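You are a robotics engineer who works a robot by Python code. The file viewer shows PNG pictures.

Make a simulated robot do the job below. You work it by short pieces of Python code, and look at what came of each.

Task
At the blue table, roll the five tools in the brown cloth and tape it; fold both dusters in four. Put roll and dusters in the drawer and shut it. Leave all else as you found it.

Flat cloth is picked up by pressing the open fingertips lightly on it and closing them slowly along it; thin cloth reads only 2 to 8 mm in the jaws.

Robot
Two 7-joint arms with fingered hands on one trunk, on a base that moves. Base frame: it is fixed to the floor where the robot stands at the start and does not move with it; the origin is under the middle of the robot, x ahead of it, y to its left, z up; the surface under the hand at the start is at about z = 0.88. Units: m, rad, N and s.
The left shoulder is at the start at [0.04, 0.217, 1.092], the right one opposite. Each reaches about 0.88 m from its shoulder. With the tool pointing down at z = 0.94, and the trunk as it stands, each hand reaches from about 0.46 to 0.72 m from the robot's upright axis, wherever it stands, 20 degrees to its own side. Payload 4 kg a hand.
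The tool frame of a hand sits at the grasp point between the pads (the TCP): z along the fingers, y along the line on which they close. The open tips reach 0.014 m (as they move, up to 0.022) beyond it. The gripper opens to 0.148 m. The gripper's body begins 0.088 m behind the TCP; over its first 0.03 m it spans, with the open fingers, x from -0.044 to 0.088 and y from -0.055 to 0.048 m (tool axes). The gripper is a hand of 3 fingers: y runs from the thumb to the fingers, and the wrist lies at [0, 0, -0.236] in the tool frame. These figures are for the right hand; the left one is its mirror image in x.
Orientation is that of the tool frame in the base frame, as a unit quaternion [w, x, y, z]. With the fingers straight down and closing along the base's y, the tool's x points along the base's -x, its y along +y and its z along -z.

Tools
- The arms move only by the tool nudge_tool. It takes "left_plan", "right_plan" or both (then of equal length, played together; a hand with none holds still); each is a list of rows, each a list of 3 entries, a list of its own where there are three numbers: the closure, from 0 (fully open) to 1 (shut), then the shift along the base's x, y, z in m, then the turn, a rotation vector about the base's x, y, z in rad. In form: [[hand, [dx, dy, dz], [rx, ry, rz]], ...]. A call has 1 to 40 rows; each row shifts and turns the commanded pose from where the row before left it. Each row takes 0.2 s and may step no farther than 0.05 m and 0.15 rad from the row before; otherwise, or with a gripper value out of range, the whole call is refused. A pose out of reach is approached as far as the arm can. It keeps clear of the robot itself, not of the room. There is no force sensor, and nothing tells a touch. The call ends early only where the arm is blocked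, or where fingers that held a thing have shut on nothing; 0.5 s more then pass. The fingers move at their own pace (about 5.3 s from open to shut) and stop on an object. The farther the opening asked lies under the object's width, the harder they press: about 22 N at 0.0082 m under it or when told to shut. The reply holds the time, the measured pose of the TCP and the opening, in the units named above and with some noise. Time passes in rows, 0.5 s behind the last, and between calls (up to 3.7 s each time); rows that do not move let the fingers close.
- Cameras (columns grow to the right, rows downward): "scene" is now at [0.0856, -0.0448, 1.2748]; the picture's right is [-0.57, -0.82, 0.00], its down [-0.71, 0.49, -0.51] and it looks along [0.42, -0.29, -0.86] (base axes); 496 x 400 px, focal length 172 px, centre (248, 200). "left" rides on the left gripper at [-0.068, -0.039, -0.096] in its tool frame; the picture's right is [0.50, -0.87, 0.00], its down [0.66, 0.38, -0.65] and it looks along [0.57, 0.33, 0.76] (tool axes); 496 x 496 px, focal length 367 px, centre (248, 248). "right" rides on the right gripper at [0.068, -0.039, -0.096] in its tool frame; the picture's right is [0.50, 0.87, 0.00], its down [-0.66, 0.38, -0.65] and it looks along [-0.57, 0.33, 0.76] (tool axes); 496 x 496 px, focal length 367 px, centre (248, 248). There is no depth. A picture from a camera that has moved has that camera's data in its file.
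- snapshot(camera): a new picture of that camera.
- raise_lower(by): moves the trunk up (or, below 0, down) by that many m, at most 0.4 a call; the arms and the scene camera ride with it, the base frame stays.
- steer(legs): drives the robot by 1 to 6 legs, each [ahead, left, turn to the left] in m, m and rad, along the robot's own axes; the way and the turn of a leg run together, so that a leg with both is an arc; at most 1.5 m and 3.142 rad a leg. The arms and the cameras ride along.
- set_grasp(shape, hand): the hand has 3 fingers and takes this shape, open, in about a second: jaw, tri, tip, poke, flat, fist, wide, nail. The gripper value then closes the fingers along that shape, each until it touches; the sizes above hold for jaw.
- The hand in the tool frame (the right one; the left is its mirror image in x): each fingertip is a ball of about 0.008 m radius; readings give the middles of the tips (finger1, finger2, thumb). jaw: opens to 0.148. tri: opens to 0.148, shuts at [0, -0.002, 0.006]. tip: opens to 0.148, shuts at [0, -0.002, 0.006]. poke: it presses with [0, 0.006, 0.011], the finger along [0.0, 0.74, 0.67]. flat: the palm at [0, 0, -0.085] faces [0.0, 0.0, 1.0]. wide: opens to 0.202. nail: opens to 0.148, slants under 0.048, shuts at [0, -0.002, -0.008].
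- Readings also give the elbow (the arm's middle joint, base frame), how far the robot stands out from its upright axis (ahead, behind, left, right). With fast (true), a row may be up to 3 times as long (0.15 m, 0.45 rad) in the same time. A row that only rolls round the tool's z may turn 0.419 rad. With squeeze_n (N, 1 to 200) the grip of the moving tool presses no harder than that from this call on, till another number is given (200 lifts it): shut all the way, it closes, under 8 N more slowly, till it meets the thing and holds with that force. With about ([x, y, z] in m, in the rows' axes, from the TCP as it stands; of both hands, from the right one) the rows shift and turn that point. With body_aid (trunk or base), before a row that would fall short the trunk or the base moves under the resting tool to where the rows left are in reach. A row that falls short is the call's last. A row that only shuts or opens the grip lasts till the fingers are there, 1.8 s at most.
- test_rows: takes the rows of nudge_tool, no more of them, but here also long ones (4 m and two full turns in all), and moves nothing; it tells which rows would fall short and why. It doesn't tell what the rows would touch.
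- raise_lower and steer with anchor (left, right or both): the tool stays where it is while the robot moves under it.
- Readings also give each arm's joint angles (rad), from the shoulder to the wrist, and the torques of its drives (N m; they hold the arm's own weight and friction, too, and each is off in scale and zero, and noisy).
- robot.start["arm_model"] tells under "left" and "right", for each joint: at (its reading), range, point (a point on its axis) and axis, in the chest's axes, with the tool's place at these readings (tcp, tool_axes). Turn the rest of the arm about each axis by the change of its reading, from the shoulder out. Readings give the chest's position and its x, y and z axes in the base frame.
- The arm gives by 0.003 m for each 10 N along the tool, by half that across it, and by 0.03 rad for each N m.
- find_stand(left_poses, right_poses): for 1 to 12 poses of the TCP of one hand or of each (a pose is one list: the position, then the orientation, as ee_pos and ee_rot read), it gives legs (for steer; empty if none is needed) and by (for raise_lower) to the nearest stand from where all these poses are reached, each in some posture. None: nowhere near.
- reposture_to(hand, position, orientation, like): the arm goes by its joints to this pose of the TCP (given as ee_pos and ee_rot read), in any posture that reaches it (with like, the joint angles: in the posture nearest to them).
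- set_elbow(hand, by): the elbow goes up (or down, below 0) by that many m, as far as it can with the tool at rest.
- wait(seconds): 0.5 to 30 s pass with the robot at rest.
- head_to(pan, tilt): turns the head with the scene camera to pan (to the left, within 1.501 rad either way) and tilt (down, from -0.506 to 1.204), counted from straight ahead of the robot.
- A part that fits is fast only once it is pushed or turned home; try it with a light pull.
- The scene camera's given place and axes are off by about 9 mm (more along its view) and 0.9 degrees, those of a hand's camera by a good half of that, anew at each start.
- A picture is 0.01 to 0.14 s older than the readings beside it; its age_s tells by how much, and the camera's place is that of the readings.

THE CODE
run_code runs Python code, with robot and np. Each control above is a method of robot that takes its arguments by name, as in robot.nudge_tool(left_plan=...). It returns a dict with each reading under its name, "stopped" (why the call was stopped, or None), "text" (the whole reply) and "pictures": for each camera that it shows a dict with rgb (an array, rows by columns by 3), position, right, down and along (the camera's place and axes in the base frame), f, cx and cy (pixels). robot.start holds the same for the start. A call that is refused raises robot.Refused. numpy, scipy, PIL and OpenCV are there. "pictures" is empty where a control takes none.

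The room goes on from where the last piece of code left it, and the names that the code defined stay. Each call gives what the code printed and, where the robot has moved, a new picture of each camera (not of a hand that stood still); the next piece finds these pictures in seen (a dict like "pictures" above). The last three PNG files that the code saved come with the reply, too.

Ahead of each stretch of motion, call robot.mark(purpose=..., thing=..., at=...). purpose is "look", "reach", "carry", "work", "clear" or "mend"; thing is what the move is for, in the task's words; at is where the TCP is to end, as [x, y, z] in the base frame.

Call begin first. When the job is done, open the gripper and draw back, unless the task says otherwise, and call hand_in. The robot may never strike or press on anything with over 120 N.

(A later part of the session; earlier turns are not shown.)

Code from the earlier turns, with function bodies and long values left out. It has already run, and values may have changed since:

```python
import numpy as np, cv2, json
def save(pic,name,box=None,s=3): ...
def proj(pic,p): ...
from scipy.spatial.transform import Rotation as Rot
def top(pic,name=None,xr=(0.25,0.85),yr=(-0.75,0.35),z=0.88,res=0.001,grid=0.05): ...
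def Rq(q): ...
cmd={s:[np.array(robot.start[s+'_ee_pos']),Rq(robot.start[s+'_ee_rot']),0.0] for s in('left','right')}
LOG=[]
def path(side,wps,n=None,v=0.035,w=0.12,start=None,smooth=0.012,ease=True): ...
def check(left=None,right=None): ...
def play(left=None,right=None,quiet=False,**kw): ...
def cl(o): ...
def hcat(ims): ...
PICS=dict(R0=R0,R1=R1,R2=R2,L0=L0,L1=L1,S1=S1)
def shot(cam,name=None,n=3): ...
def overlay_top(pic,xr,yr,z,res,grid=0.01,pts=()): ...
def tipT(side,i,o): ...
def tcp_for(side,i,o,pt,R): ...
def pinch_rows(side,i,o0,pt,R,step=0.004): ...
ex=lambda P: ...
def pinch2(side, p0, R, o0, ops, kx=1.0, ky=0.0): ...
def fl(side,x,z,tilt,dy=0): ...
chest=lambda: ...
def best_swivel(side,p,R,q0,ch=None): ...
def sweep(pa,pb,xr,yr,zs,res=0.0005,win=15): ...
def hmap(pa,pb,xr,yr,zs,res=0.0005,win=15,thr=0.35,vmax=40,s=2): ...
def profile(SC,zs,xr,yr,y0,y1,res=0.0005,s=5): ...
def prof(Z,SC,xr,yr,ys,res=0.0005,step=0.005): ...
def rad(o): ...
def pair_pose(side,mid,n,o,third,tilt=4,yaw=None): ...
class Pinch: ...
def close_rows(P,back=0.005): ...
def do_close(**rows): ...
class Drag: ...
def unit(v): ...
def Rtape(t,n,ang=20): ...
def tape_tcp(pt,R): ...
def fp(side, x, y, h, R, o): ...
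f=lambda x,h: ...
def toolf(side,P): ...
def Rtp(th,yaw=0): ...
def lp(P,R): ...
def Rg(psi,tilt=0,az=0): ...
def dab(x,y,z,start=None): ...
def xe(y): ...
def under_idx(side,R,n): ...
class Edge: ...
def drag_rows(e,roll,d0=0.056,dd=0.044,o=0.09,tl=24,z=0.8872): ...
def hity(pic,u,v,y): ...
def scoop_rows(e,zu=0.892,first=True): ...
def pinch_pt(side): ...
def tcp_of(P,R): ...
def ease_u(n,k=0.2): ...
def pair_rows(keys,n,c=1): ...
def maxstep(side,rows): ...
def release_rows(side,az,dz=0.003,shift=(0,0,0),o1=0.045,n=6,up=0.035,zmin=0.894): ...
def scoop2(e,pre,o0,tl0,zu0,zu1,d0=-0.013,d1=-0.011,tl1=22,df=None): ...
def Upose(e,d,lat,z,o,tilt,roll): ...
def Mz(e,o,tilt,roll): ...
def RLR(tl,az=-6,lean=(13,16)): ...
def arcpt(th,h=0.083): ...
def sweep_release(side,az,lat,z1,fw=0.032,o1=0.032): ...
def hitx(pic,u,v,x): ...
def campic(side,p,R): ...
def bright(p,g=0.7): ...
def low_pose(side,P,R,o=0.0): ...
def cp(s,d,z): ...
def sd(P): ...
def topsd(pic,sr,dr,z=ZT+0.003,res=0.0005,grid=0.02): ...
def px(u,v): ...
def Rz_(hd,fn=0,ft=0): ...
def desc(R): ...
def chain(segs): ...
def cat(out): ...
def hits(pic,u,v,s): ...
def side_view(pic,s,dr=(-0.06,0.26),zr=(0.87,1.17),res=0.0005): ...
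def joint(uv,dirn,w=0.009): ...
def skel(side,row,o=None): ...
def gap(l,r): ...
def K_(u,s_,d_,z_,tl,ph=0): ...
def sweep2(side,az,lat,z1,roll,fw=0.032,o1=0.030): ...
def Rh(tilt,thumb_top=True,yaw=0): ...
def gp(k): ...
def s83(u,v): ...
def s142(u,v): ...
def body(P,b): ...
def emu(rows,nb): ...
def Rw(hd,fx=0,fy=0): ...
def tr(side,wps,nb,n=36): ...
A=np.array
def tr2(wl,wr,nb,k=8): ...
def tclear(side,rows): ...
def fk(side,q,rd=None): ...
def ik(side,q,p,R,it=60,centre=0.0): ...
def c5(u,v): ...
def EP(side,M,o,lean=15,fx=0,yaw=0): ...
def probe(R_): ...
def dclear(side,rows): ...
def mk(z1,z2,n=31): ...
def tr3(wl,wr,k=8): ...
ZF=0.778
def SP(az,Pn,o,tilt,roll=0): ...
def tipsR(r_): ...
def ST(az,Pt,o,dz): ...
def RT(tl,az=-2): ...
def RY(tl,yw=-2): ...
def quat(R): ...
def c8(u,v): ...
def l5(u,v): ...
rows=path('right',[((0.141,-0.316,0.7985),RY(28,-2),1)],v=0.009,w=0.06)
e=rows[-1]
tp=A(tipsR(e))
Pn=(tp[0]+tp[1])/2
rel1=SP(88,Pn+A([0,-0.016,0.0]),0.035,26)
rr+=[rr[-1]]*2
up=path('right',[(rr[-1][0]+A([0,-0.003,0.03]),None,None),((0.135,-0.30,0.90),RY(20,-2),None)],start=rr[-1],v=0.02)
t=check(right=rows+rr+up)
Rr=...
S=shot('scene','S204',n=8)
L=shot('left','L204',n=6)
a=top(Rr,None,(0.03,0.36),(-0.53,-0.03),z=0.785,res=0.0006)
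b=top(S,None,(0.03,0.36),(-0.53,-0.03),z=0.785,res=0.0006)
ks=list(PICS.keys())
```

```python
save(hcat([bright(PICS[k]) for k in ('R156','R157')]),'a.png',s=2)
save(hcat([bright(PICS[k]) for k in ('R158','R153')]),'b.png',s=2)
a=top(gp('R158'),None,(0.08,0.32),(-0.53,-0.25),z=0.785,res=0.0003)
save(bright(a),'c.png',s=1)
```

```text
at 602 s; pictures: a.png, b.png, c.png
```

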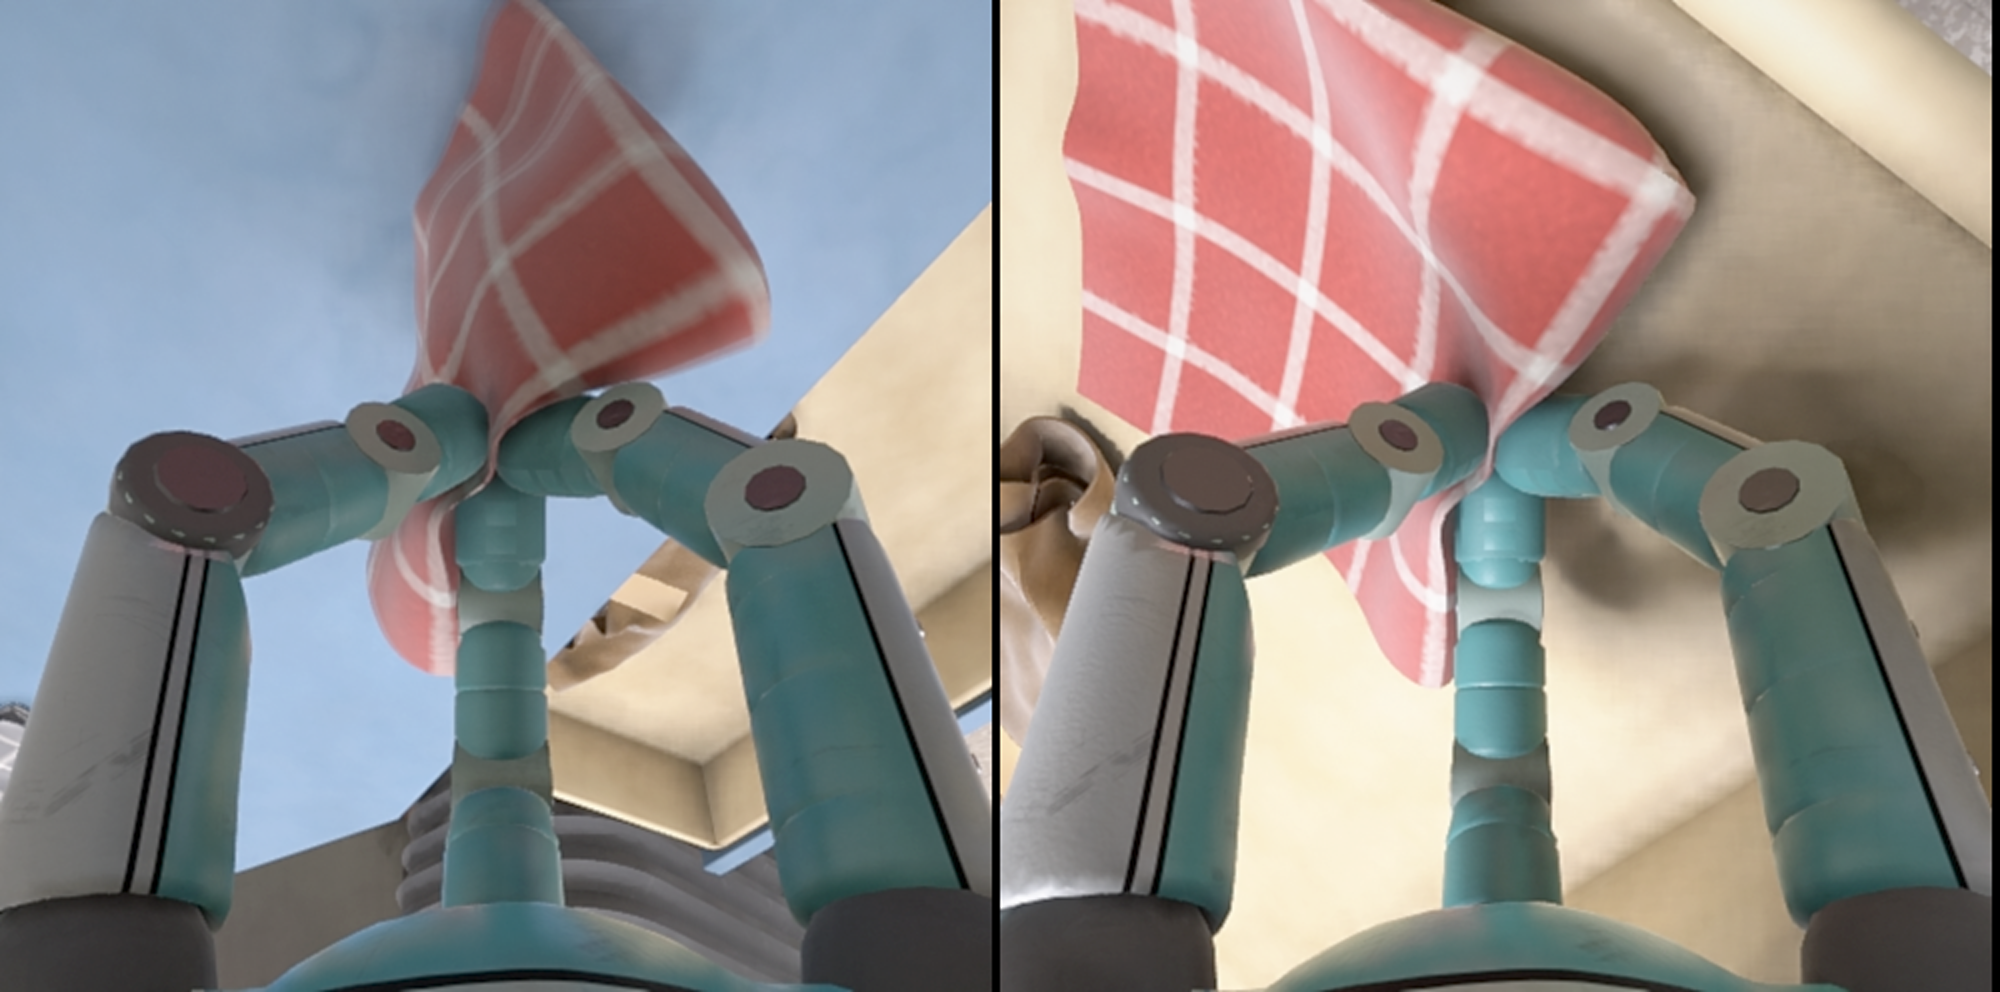

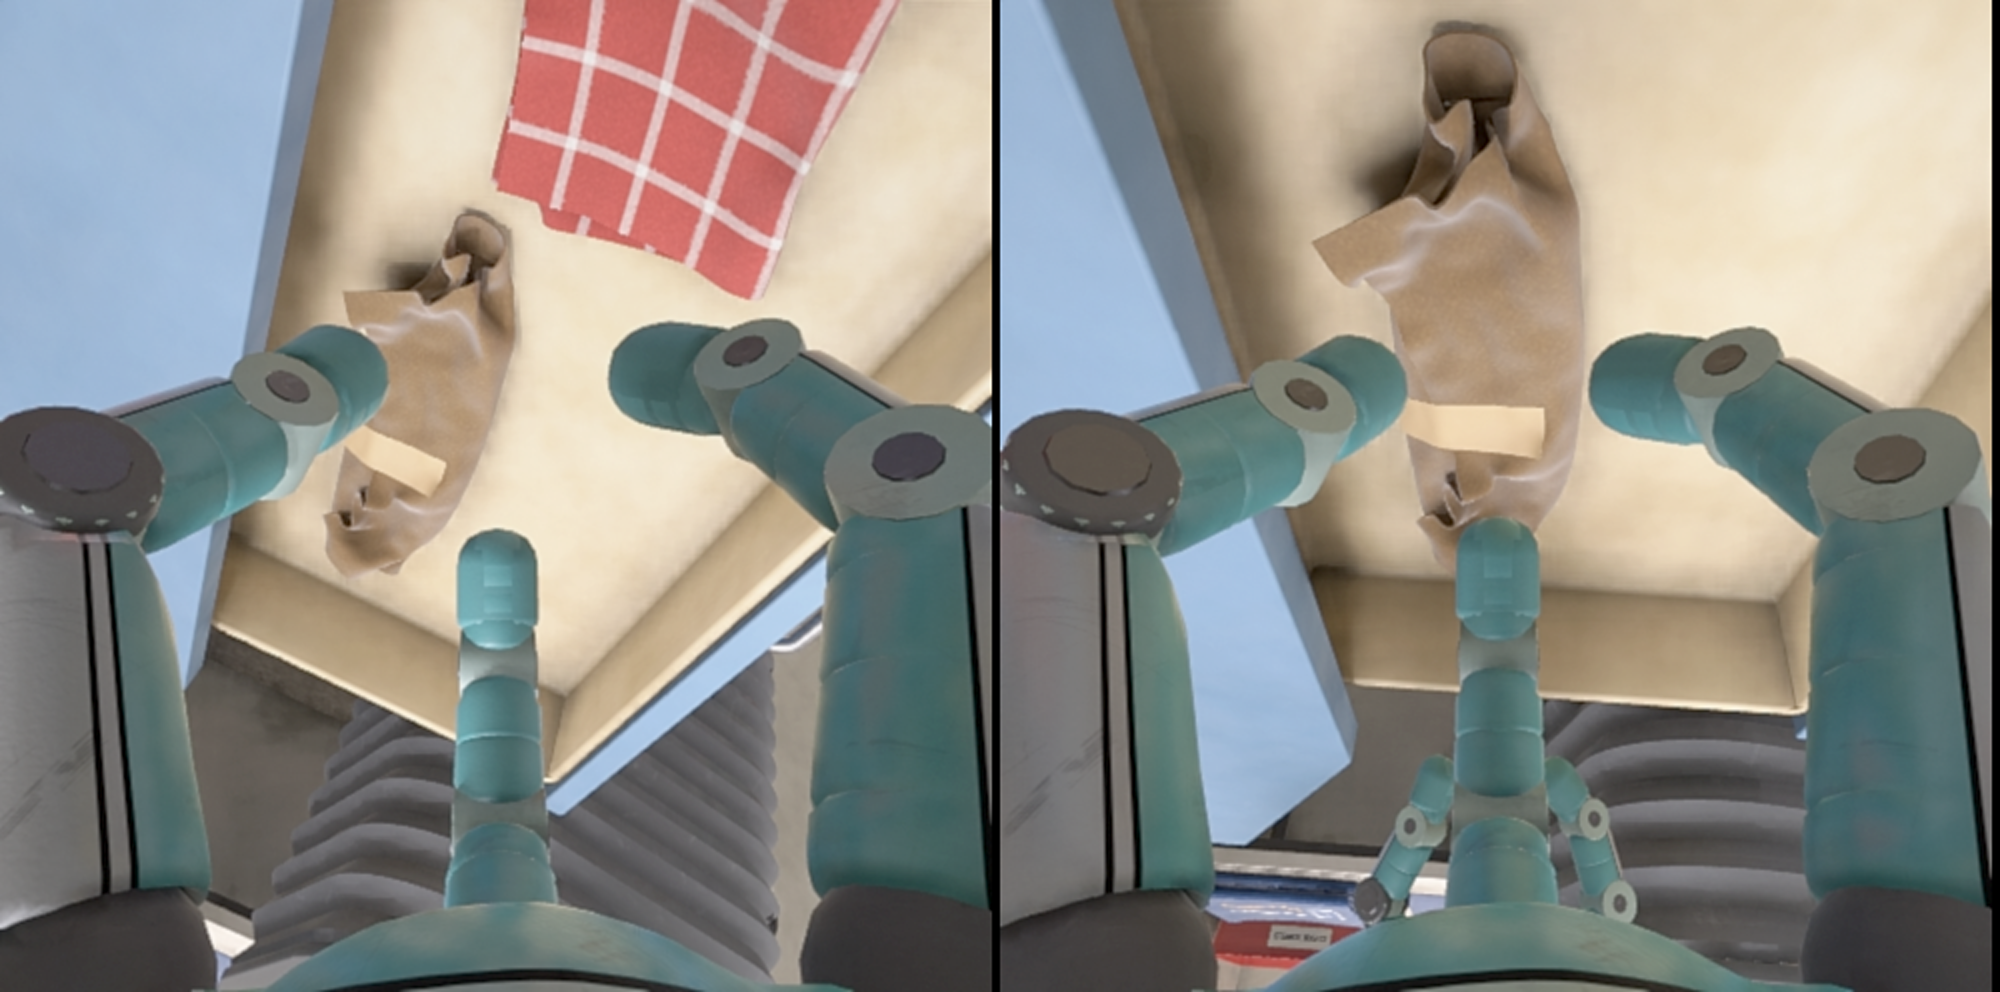

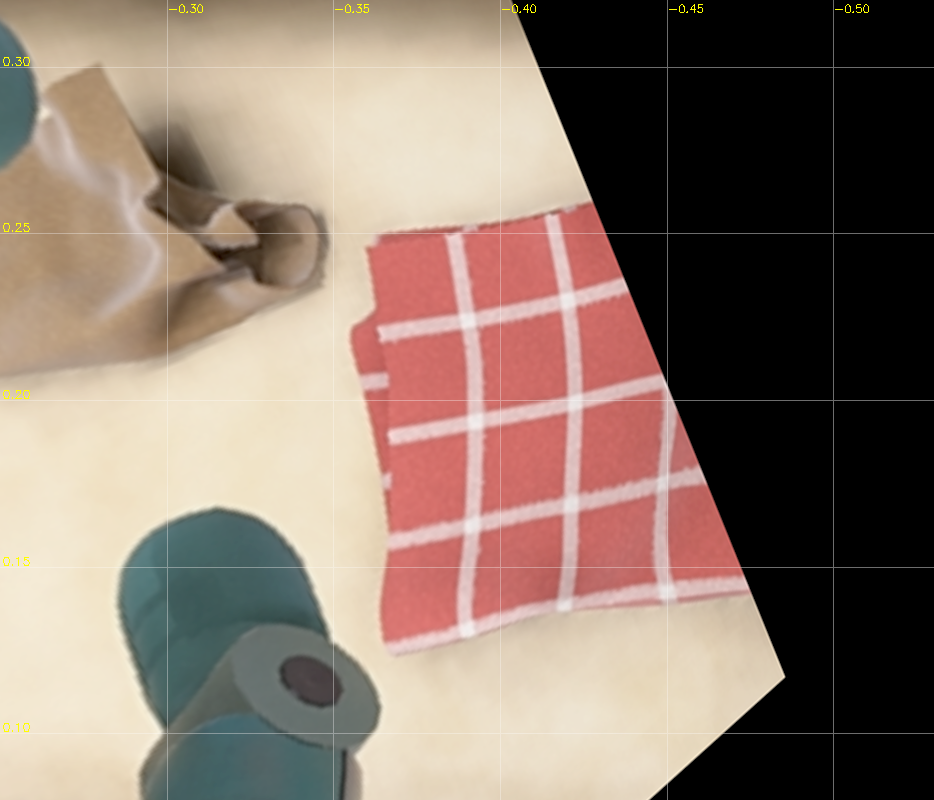

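```python
P=A([0.225,-0.36,0.781])
ims=[]
for k in ('R158','R159','R203','R202','R157'):
    p=gp(k);u,v=proj(p,P);print(k,u,v)
    u=int(np.clip(u,40,456));v=int(np.clip(v,40,456))
    ims.append(cv2.resize(p['rgb'][v-40:v+40,u-40:u+40],None,fx=6,fy=6,interpolation=cv2.INTER_CUBIC))
save(bright(hcat(ims[:3])),'a.png',s=1)
save(hcat([bright(PICS[k]) for k in ('R154','R155')]),'b.png',s=2)
```

```text
R158 271.4902499936122 104.01968768399769
R159 271.4902499936121 104.01968768399735
R203 504.24488006882814 61.180996764092356
R202 597.9890719281261 117.74205706238175
R157 70.94963712780105 217.9219250056139
at 602 s; pictures: a.png, b.png
```

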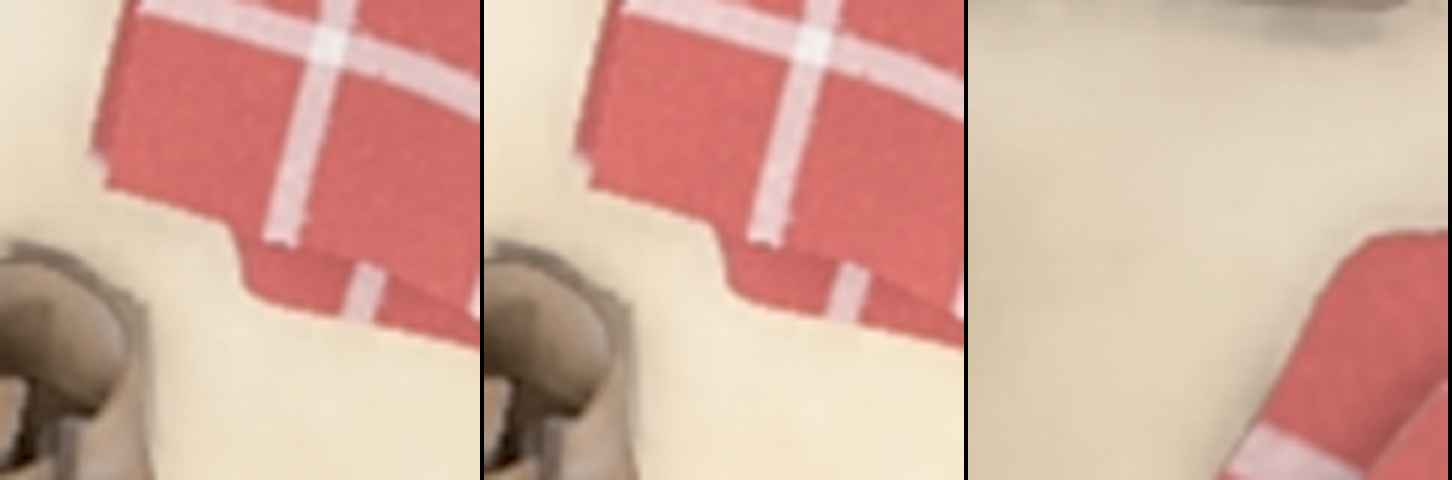

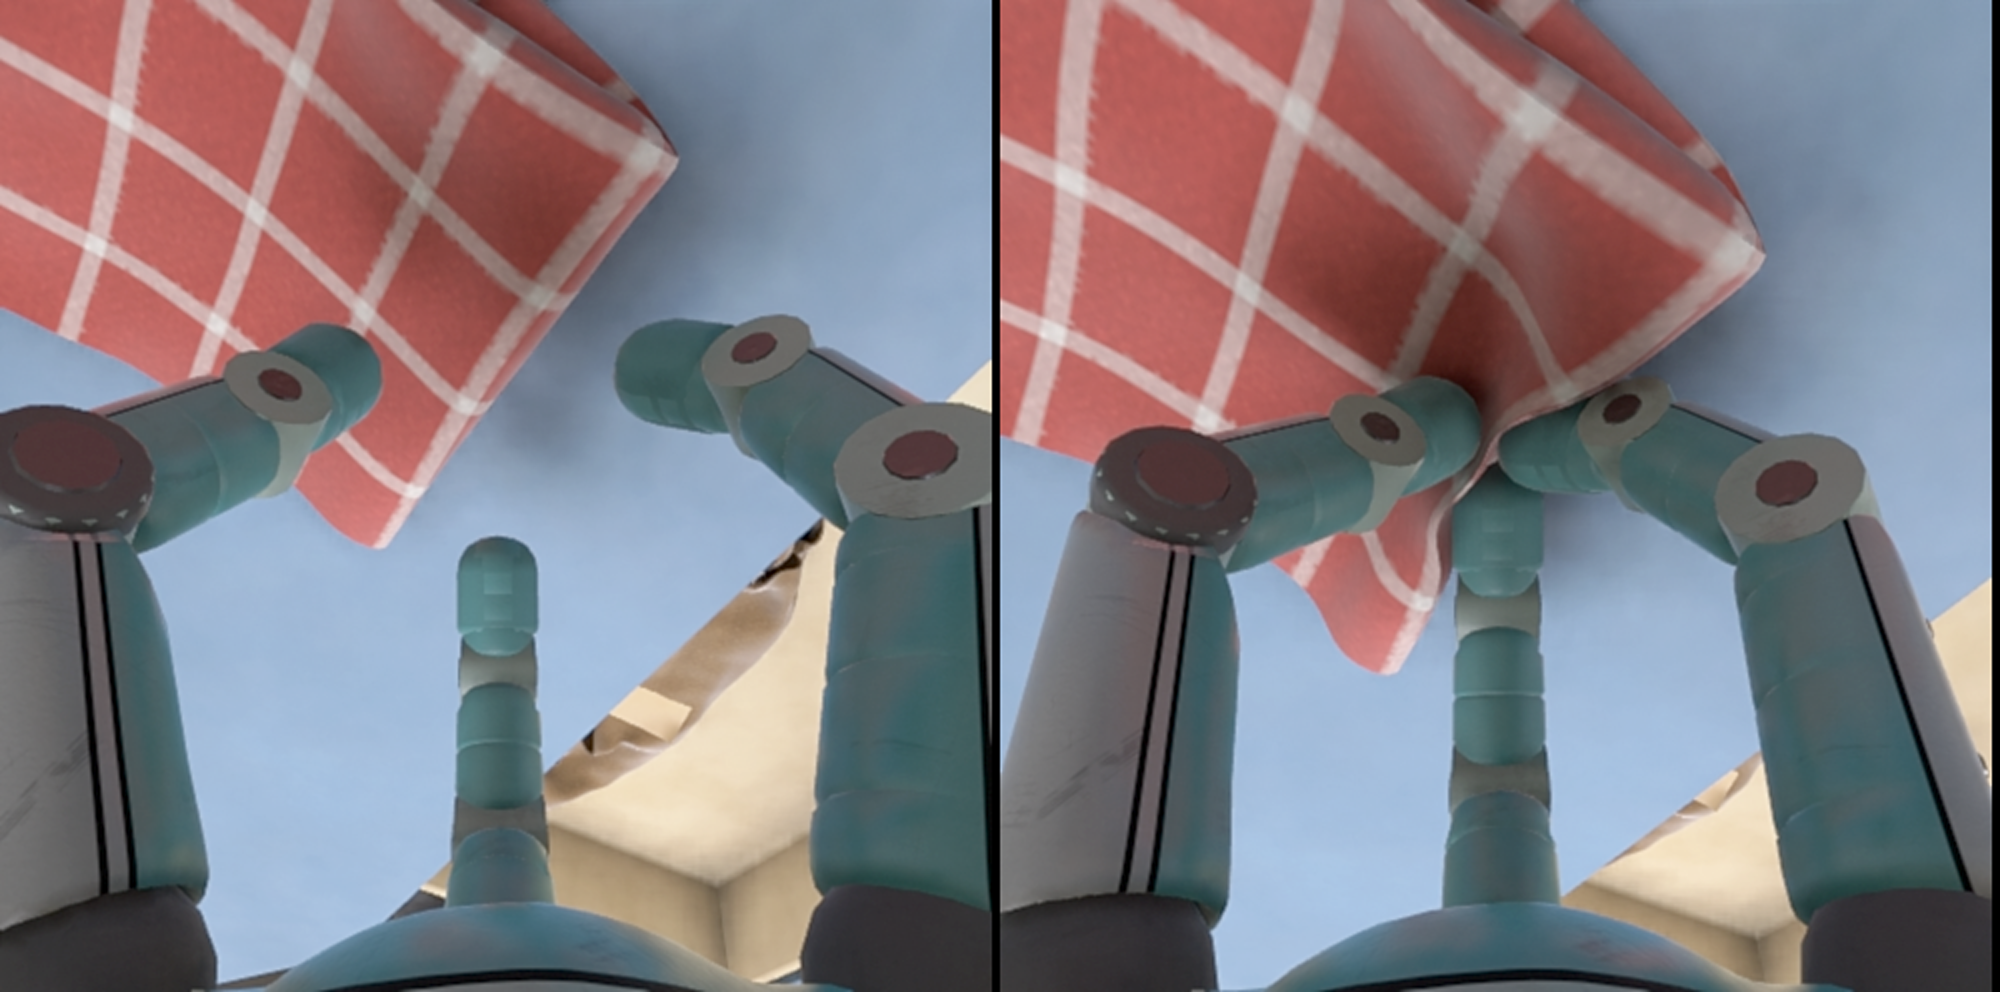

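```python
for r_ in LOG[-22:]:
    try:
        p=A(r_['right_ee_pos']);R_=Rq(r_['right_ee_rot'])
        print(round(r_['clock'],1),p,r_['right_opening'],(A(r_['right_fingertips'])@R_.T+p).round(4).tolist())
    except Exception as e: print(e)
a=top(gp('R160'),None,(0.42,0.66),(-0.05,0.25),z=0.887,res=0.0005)
b=top(gp('R154'),None,(0.36,0.60),(-0.55,-0.25),z=0.887,res=0.0005)
save(bright(hcat([a,b])),'a.png',s=1)
```

```text
500.4 [ 0.0048 -0.2657  0.8038] 0.0 [[0.0126, -0.2609, 0.8072], [0.0109, -0.2705, 0.804], [0.005, -0.2651, 0.7978]]
500.4 [ 0.0048 -0.2657  0.8038] 0.0 [[0.0126, -0.2609, 0.8072], [0.0109, -0.2705, 0.804], [0.005, -0.2651, 0.7978]]
510.3 [ 0.4573 -0.258   0.9565] 0.0846 [[0.4138, -0.2814, 0.9445], [0.4576, -0.2082, 0.9637], [0.5008, -0.2806, 0.9437]]
514.5 [ 0.4564 -0.2688  0.8989] 0.0245 [[0.448, -0.2735, 0.8953], [0.4573, -0.257, 0.9004], [0.4698, -0.2753, 0.8949]]
519.1 [ 0.4503 -0.267   0.9417] 0.0184 [[0.4426, -0.2711, 0.9384], [0.4511, -0.2576, 0.9419], [0.4606, -0.2715, 0.9383]]
528.8 [ 0.2384 -0.3005  0.8337] 0.018 [[0.2305, -0.3047, 0.831], [0.2392, -0.2912, 0.8333], [0.2485, -0.3053, 0.8301]]
531.6 [ 0.2429 -0.3068  0.7991] 0.018 [[0.235, -0.311, 0.7964], [0.2437, -0.2975, 0.7987], [0.253, -0.3116, 0.7955]]
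536.6 [ 0.2316 -0.3229  0.9183] 0.0403 [[0.2082, -0.3355, 0.9077], [0.2315, -0.2937, 0.9184], [0.257, -0.3349, 0.9117]]
542.4 [ 0.4008 -0.3965  0.9357] 0.0504 [[0.3829, -0.4239, 0.9272], [0.3872, -0.3668, 0.9274], [0.4337, -0.399, 0.9343]]
545.5 [ 0.4154 -0.3911  0.8955] 0.0166 [[0.4089, -0.3993, 0.8922], [0.4114, -0.3821, 0.8916], [0.4287, -0.3929, 0.8926]]
550.2 [ 0.4294 -0.3963  1.014 ] 0.013 [[0.4248, -0.4027, 1.011], [0.4256, -0.3887, 1.011], [0.4392, -0.3967, 1.0112]]
560.2 [ 0.1448 -0.4269  0.798 ] 0.0104 [[0.1418, -0.4335, 0.7937], [0.1429, -0.4197, 0.793], [0.155, -0.427, 0.799]]
564.8 [ 0.1997 -0.4     0.9995] 0.0457 [[0.1814, -0.4226, 0.9865], [0.19, -0.3702, 0.9934], [0.2316, -0.4053, 1.0019]]
570.4 [0.4725 0.1009 1.0032] 0.0457 [[0.4474, 0.083, 0.995], [0.4698, 0.1317, 0.9951], [0.5021, 0.0876, 1.0024]]
574.8 [0.5014 0.0827 0.8952] 0.0205 [[0.49, 0.0759, 0.8904], [0.5014, 0.0941, 0.8918], [0.5148, 0.0748, 0.8936]]
578.6 [0.5112 0.0776 0.8945] 0.0245 [[0.5012, 0.0722, 0.8917], [0.5101, 0.0899, 0.8919], [0.5248, 0.0704, 0.8927]]
582.2 [0.5151 0.0762 0.9363] 0.0173 [[0.5096, 0.0709, 0.9342], [0.5158, 0.0851, 0.9338], [0.5269, 0.0699, 0.935]]
591.0 [ 0.1336 -0.1652  0.9253] 0.0162 [[0.1408, -0.167, 0.9225], [0.1261, -0.1659, 0.9212], [0.1338, -0.1526, 0.9269]]
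595.3 [ 0.127  -0.2448  0.8583] 0.0162 [[0.1342, -0.2466, 0.8554], [0.1195, -0.2455, 0.8542], [0.1272, -0.2322, 0.86]]
597.5 [ 0.1401 -0.298   0.8123] 0.0162 [[0.1473, -0.2997, 0.8094], [0.1326, -0.2985, 0.8082], [0.1403, -0.2854, 0.8143]]
598.8 [ 0.1399 -0.3163  0.7987] 0.0162 [[0.1471, -0.318, 0.7958], [0.1324, -0.3168, 0.7946], [0.1401, -0.3037, 0.8007]]
602.4 [ 0.1338 -0.2999  0.9003] 0.0346 [[0.1557, -0.3104, 0.8902], [0.1119, -0.3081, 0.8901], [0.1347, -0.2734, 0.9038]]
at 602 s; pictures: a.png
```

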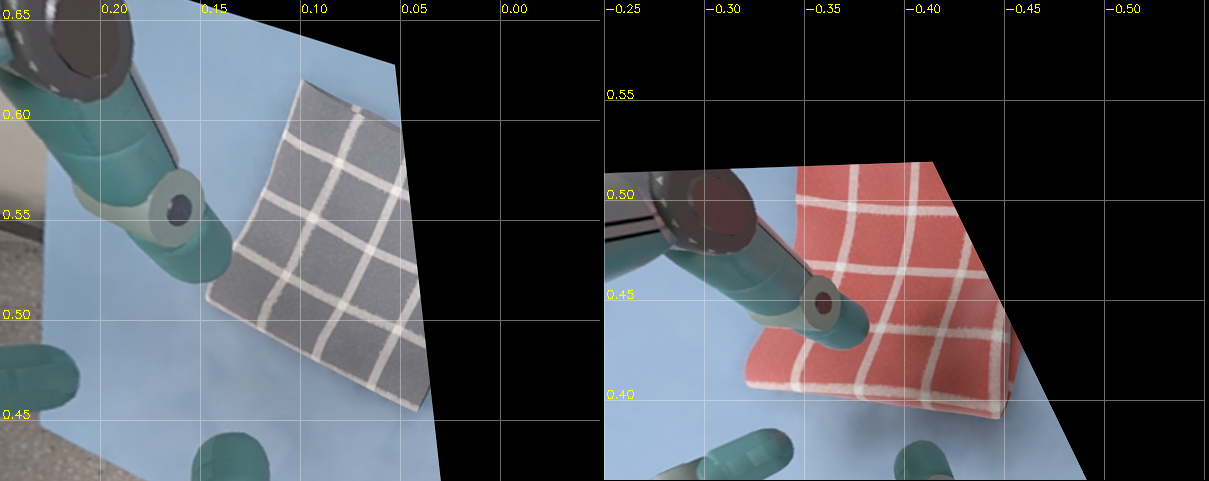

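```python
az=7; nn=A([np.cos(np.radians(az)),np.sin(np.radians(az)),0])
sp=A([0.139,-0.424,0]); Pt=sp+0.044*nn+A([0,0,ZF+0.012]); o0=0.062
g=ST(az,Pt,o0,0.003); print(g[0],tipsR(g),dclear('right',[g]))
pre=(g[0]+A([0,0,0.045]),g[1],g[2])
rows=path('right',[((0.15,-0.38,0.895),Rw(150,4,4) if False else None,g[2])][:0]+[(pre[0]+A([0,0.012,0.035]),g[1],g[2]),pre],v=0.03,w=0.13)
print(len(rows),check(right=rows),dclear('right',rows),tclear('right',rows))
for x in (0.165,0.14,0.125,0.115):
    for tl in (4,10,16,22):
        r_=SP(az,A([x-0.005,-0.42,ZF+0.016]),0.03,tl); print(x,tl,dclear('right',[r_]),end=' | ')
    print()
print(Rot.from_matrix(g[1]@cmd['right'][1].T).as_rotvec(degrees=True))
```

```text
[ 0.1437 -0.4234  0.794 ] [[0.1288, -0.4593, 0.787], [0.1206, -0.3922, 0.787], [0.1827, -0.4186, 0.79]] 0.003
17 every row is in reach
right fingertips at the last pose, as now bent (base frame): [[0.134, -0.446, 0.833], [0.128, -0.403, 0.833], [0.169, -0.42, 0.834]] 0.0254 0.0845
0.165 4 0.01 | 0.165 10 0.01 | 0.165 16 0.01 | 0.165 22 0.01 | 
0.14 4 0.01 | 0.14 10 0.01 | 0.14 16 0.01 | 0.14 22 0.01 | 
0.125 4 0.01 | 0.125 10 0.01 | 0.125 16 0.0053 | 0.125 22 -0.0008 | 
0.115 4 0.006 | 0.115 10 0.0009 | 0.115 16 -0.0047 | 0.115 22 -0.0103 | 
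[-13.6829  12.5381 -80.3579]
at 602 s; pictures: scene
```

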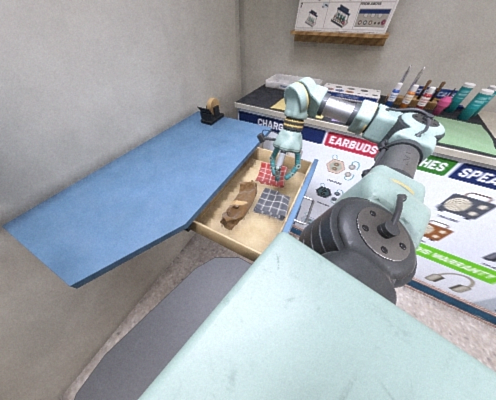

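```python
robot.mark(purpose='mend',thing='red duster (tucked corner)',at=g[0].round(3).tolist())
r=play(None,rows)
S=shot('scene','S205',n=6);Rr=shot('right','R205')
a=top(Rr,None,(0.05,0.30),(-0.53,-0.30),z=0.787,res=0.0004)
b=top(S,None,(0.05,0.30),(-0.53,-0.30),z=0.787,res=0.0004)
save(bright(hcat([a,b])),'a.png',s=1);save(bright(Rr),'c.png',s=2)
```

```text
t=606.4 stopped: None | base [-0.0216, 0.2417, -0.272] chest [-0.0181, 0.2395, 1.091]
  left [0.4587 0.3411 0.9998] err mm [-1.3  1.1 -0.2] rot [-0.1 -0.  -0. ] open 0.0392 q [ 1.72  0.97 -1.3   2.   -1.92  2.    1.22]
     tips [[0.4351, 0.3534, 0.9896], [0.459, 0.3126, 1.0015], [0.4829, 0.3535, 0.9907]] tau [17.39, -1.5, 4.57, -2.18, 0.03, -0.13, -0.03]
  right [ 0.1423 -0.4235  0.8391] err mm [-1.4 -0.1  0.1] rot [-0.2  0.3 -0.3] open 0.0616 q [ 1.8   1.65 -1.83  1.7  -2.15  1.81 -0.91]
     tips [[0.1277, -0.4597, 0.8321], [0.1202, -0.3926, 0.832], [0.1817, -0.4182, 0.8347]] tau [5.86, -3.34, 7.59, -0.05, 0.26, -0.08, 0.06]
at 606 s; pictures: scene, right, a.png, c.png
```

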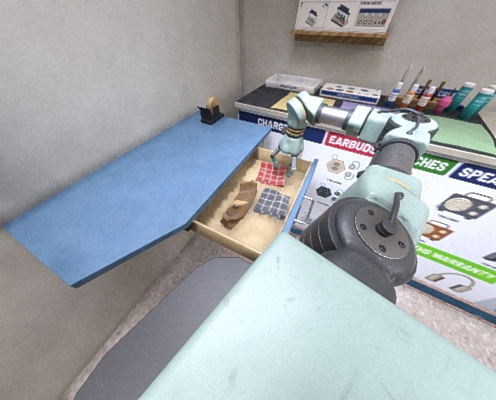

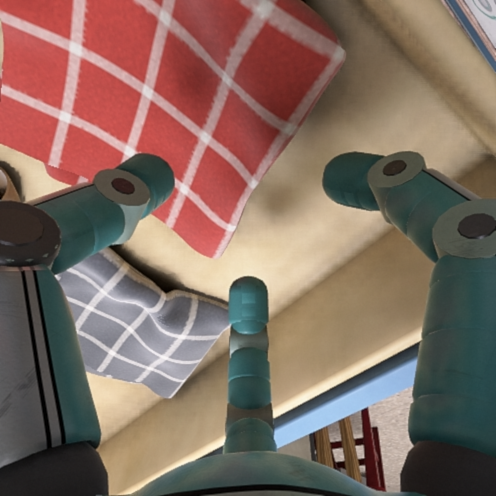

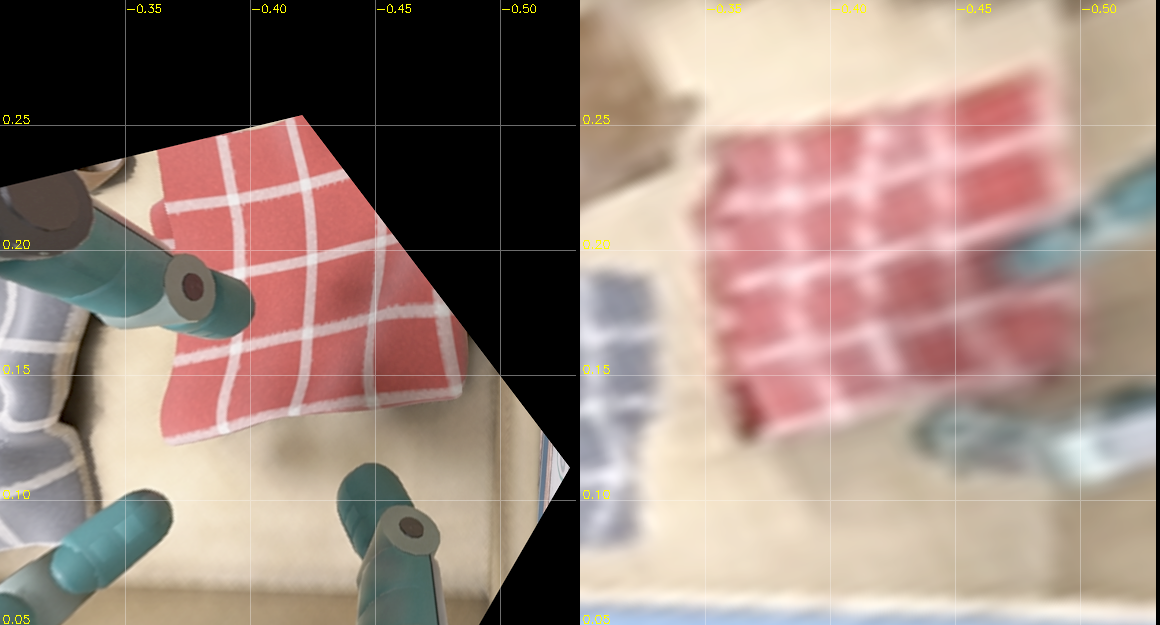

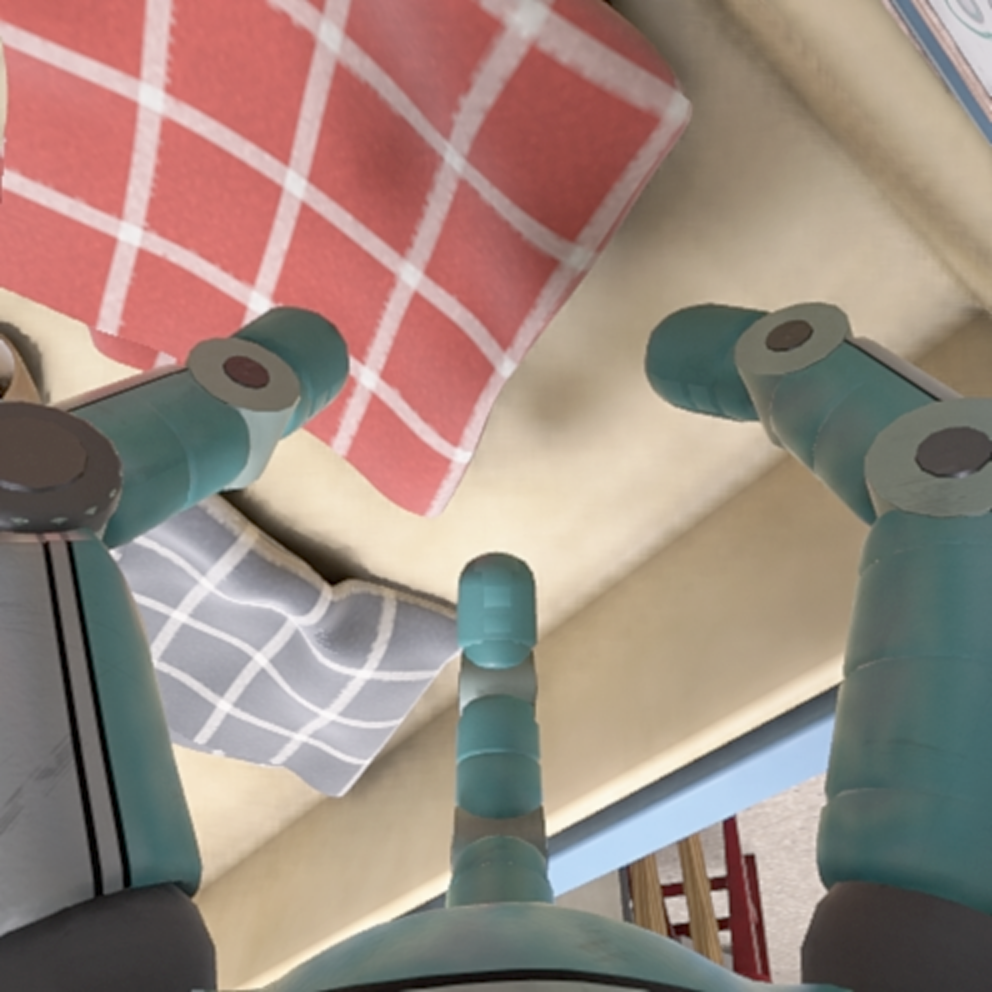

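```python
rows=path('right',[g],v=0.014)
os_=np.linspace(o0,0.014,13)[1:]
for i,o in enumerate(os_):
    rows.append(ST(az,Pt-nn*0.012*(i+1)/12,o,0.003*min(1,0.5+o/0.06)))
e=rows[-1]; rows+=[(e[0]+A([0,0,0.0005]),e[1],1.0)]*2
t=check(right=rows);print(len(rows),t,dclear('right',rows),e[0])
if t.startswith('every'):
    r=play(None,rows,squeeze_n=15)
    S=shot('scene','S206',n=6);Rr=shot('right','R206')
    a=top(Rr,None,(0.05,0.30),(-0.53,-0.30),z=0.787,res=0.0004)
    b=top(S,None,(0.05,0.30),(-0.53,-0.30),z=0.787,res=0.0004)
    save(bright(hcat([a,b])),'a.png',s=1);save(bright(Rr),'c.png',s=2)
```

```text
20 every row is in reach
right fingertips at the last pose, as now bent (base frame): [[0.14, -0.458, 0.787], [0.132, -0.39, 0.787], [0.194, -0.417, 0.793]] 0.003 [ 0.1554 -0.422   0.7945]
t=610.5 stopped: None | base [-0.0216, 0.2417, -0.272] chest [-0.018, 0.2395, 1.091]
  left [0.4587 0.341  0.9998] err mm [-1.3  1.  -0.2] rot [-0.1 -0.  -0. ] open 0.0392 q [ 1.72  0.97 -1.3   2.   -1.92  2.    1.23]
     tips [[0.4351, 0.3533, 0.9896], [0.459, 0.3125, 1.0015], [0.4829, 0.3534, 0.9907]] tau [16.91, -1.15, 4.29, -2.3, 0.05, -0.08, -0.01]
  right [ 0.1543 -0.4218  0.7943] err mm [-1.1  0.2 -0.7] rot [-0.   0.7 -0.3] open 0.0173 q [ 1.72  1.63 -1.91  1.67 -2.02  1.55 -0.8 ]
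     tips [[0.1509, -0.43, 0.7922], [0.1498, -0.4147, 0.7927], [0.1656, -0.4205, 0.7923]] tau [6.65, -2.78, 7.95, -0.3, 0.12, 0.07, 0.01]
at 611 s; pictures: scene, right, a.png, c.png
```

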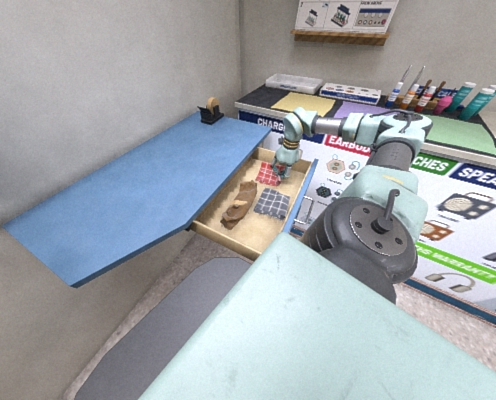

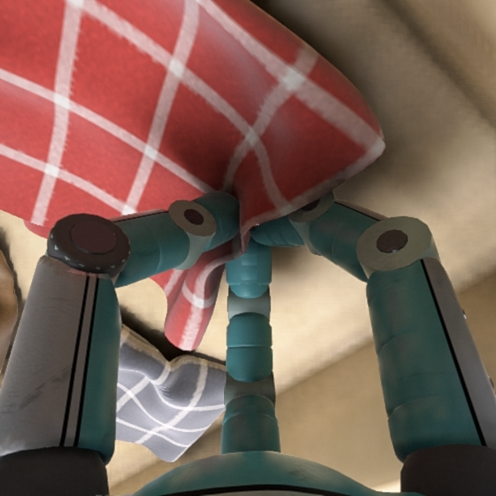

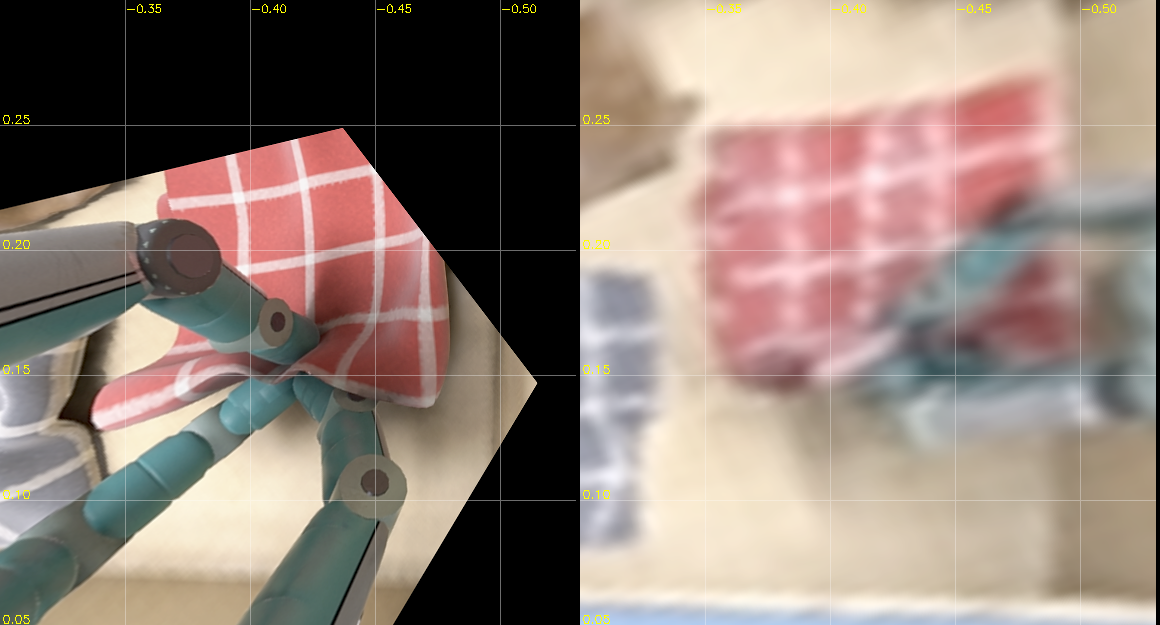

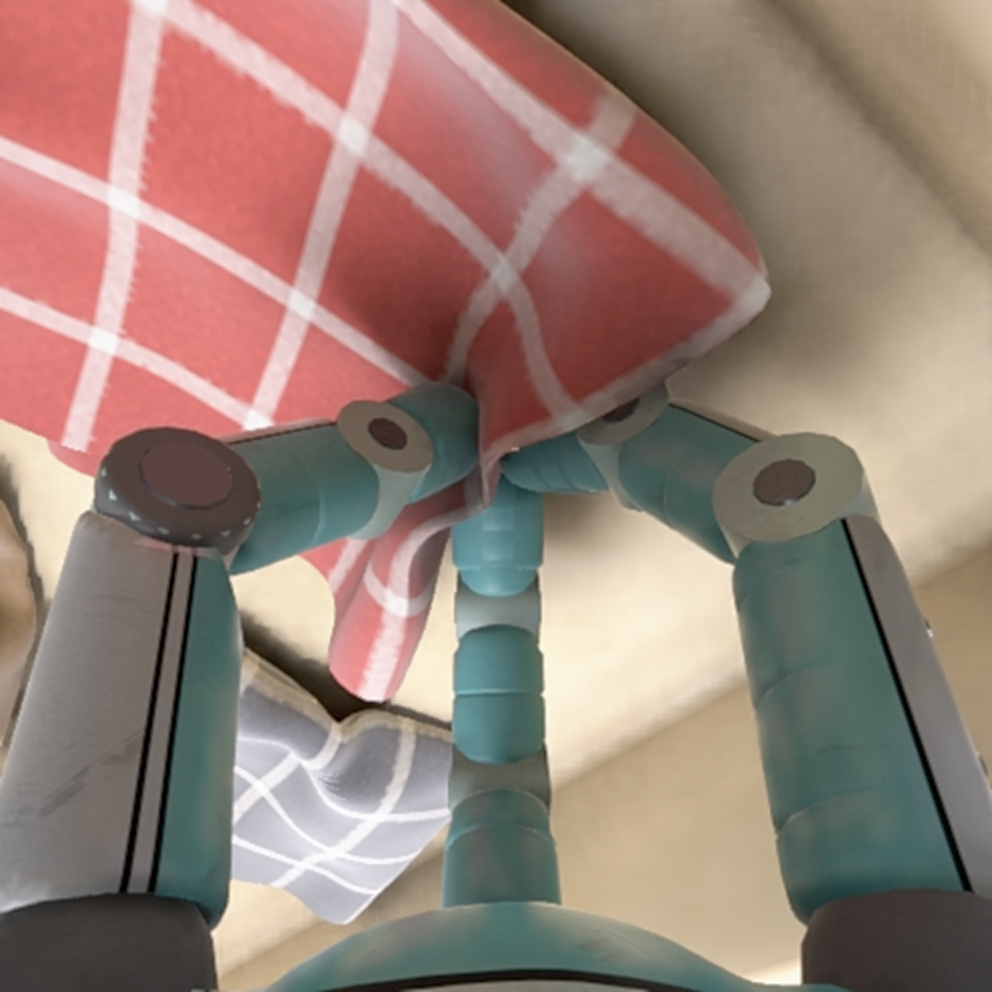

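```python
Rn=Rg(90+3,7,3)
rows=path('right',[((0.147,-0.422,0.810),None,1),((0.125,-0.420,0.812),Rn,1),((0.114,-0.419,0.802),Rn,1)],v=0.007,w=0.05,smooth=0.005)
t=check(right=rows);print(len(rows),t,dclear('right',rows[3:]),dclear('right',[(rows[-1][0],Rn,cl(0.017))]))
if t.startswith('every'):
    r=play(None,rows)
    S=shot('scene','S207',n=6);Rr=shot('right','R207')
    a=top(Rr,None,(0.05,0.30),(-0.53,-0.30),z=0.785,res=0.0004)
    b=top(S,None,(0.05,0.30),(-0.53,-0.30),z=0.785,res=0.0004)
    save(bright(hcat([a,b])),'a.png',s=1);save(bright(Rr),'c.png',s=2)
```

```text
11 every row is in reach
right fingertips at the last pose, as now bent (base frame): [[0.11, -0.426, 0.8], [0.109, -0.412, 0.8], [0.125, -0.419, 0.801]] 0.0061 0.0026
t=613.2 stopped: None | base [-0.0216, 0.2417, -0.273] chest [-0.0183, 0.2396, 1.091]
  left [0.4588 0.341  0.9997] err mm [-1.2  1.  -0.3] rot [-0.1 -0.  -0. ] open 0.0392 q [ 1.72  0.97 -1.3   2.   -1.92  2.    1.22]
     tips [[0.4352, 0.3533, 0.9895], [0.4591, 0.3125, 1.0014], [0.483, 0.3534, 0.9906]] tau [16.6, -1.37, 4.7, -1.99, 0.18, -0.09, -0.04]
  right [ 0.1126 -0.4191  0.8021] err mm [-1.4 -0.1  0.1] rot [ 0.1  0.6 -0.2] open 0.0148 q [ 1.72  1.76 -1.86  1.76 -2.06  1.58 -0.79]
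     tips [[0.1093, -0.4259, 0.7989], [0.1086, -0.4117, 0.8004], [0.1234, -0.4181, 0.7994]] tau [3.81, -1.85, 8.28, 0.79, 0.13, -0.09, -0.03]
at 613 s; pictures: scene, right, a.png, c.png
```

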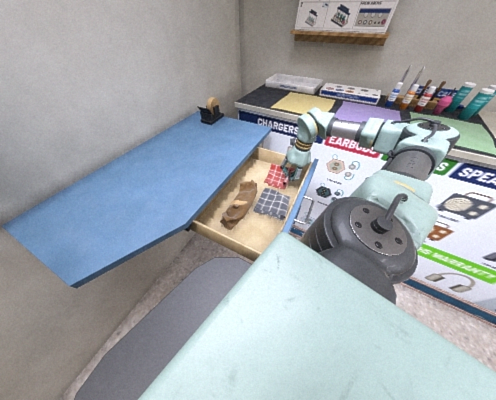

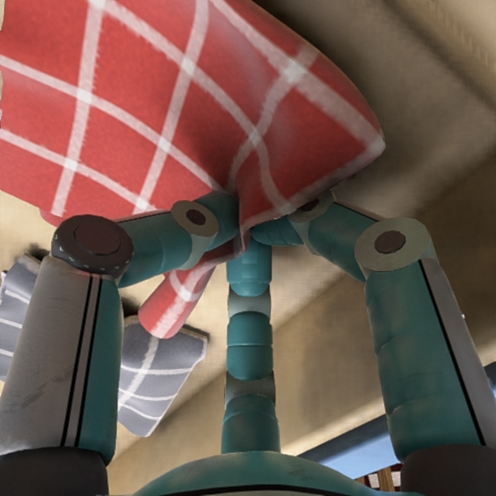

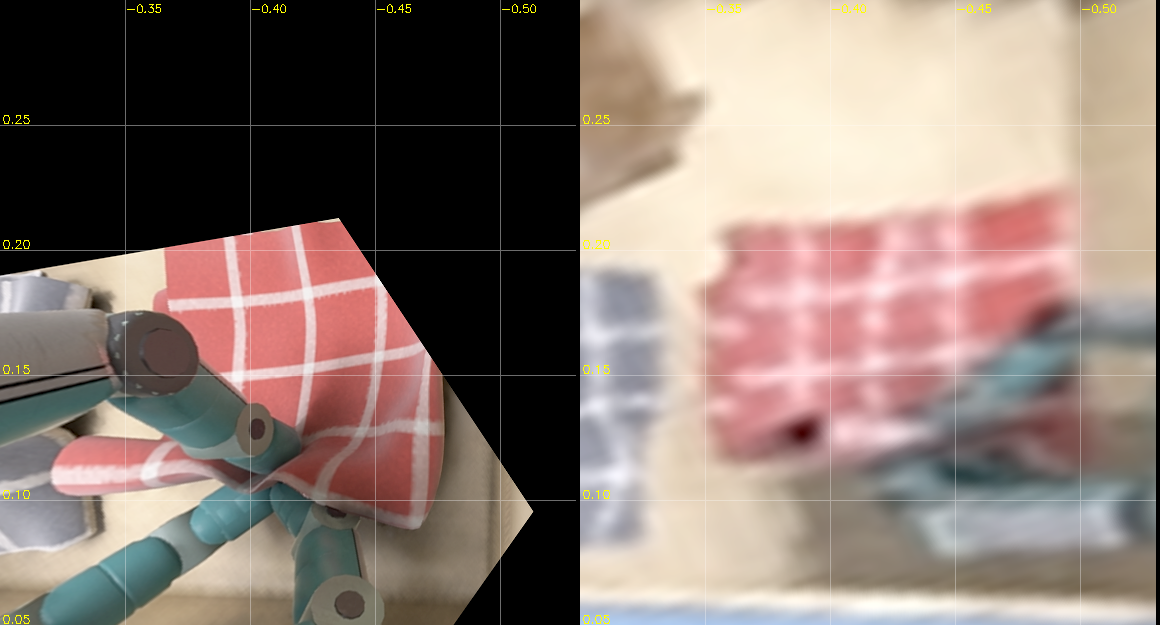

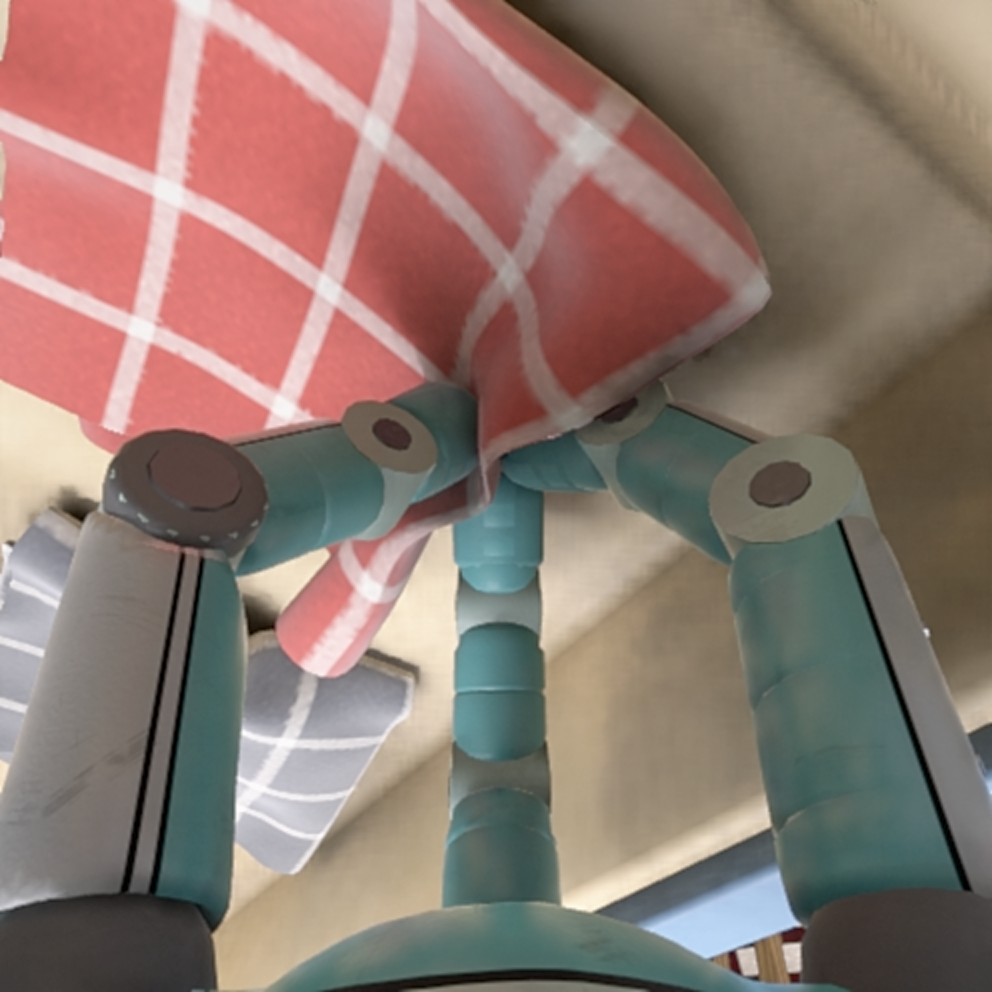

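```python
P=A([0.51,-0.345,0.884]); ims=[]
for k in PICS:
    try: n_=int(''.join(c for c in k[1:] if c.isdigit()))
    except: continue
    if k[0] in 'RL' and 100<=n_<=155:
        p=gp(k);u,v=proj(p,P);d=(P-A(p['position']))@A(p['along'])
        if 0<u<496 and 0<v<496 and 0<d<0.6: print(k,round(u),round(v),round(d,2),end=' | ')
```

```text
L100 273 434 0.57 | L101 276 413 0.6 | L134 267 432 0.54 | L135 266 415 0.56 | L136 276 435 0.54 | L140 200 420 0.49 | L141 168 333 0.54 | R143 356 210 0.39 | R145 355 290 0.35 | R146 369 249 0.5 | R147 373 233 0.6 | L149 315 314 0.37 | L150 317 332 0.36 | L151 319 302 0.37 | R154 18 160 0.18 |
at 613 s; pictures: none, as the robot has not moved
```

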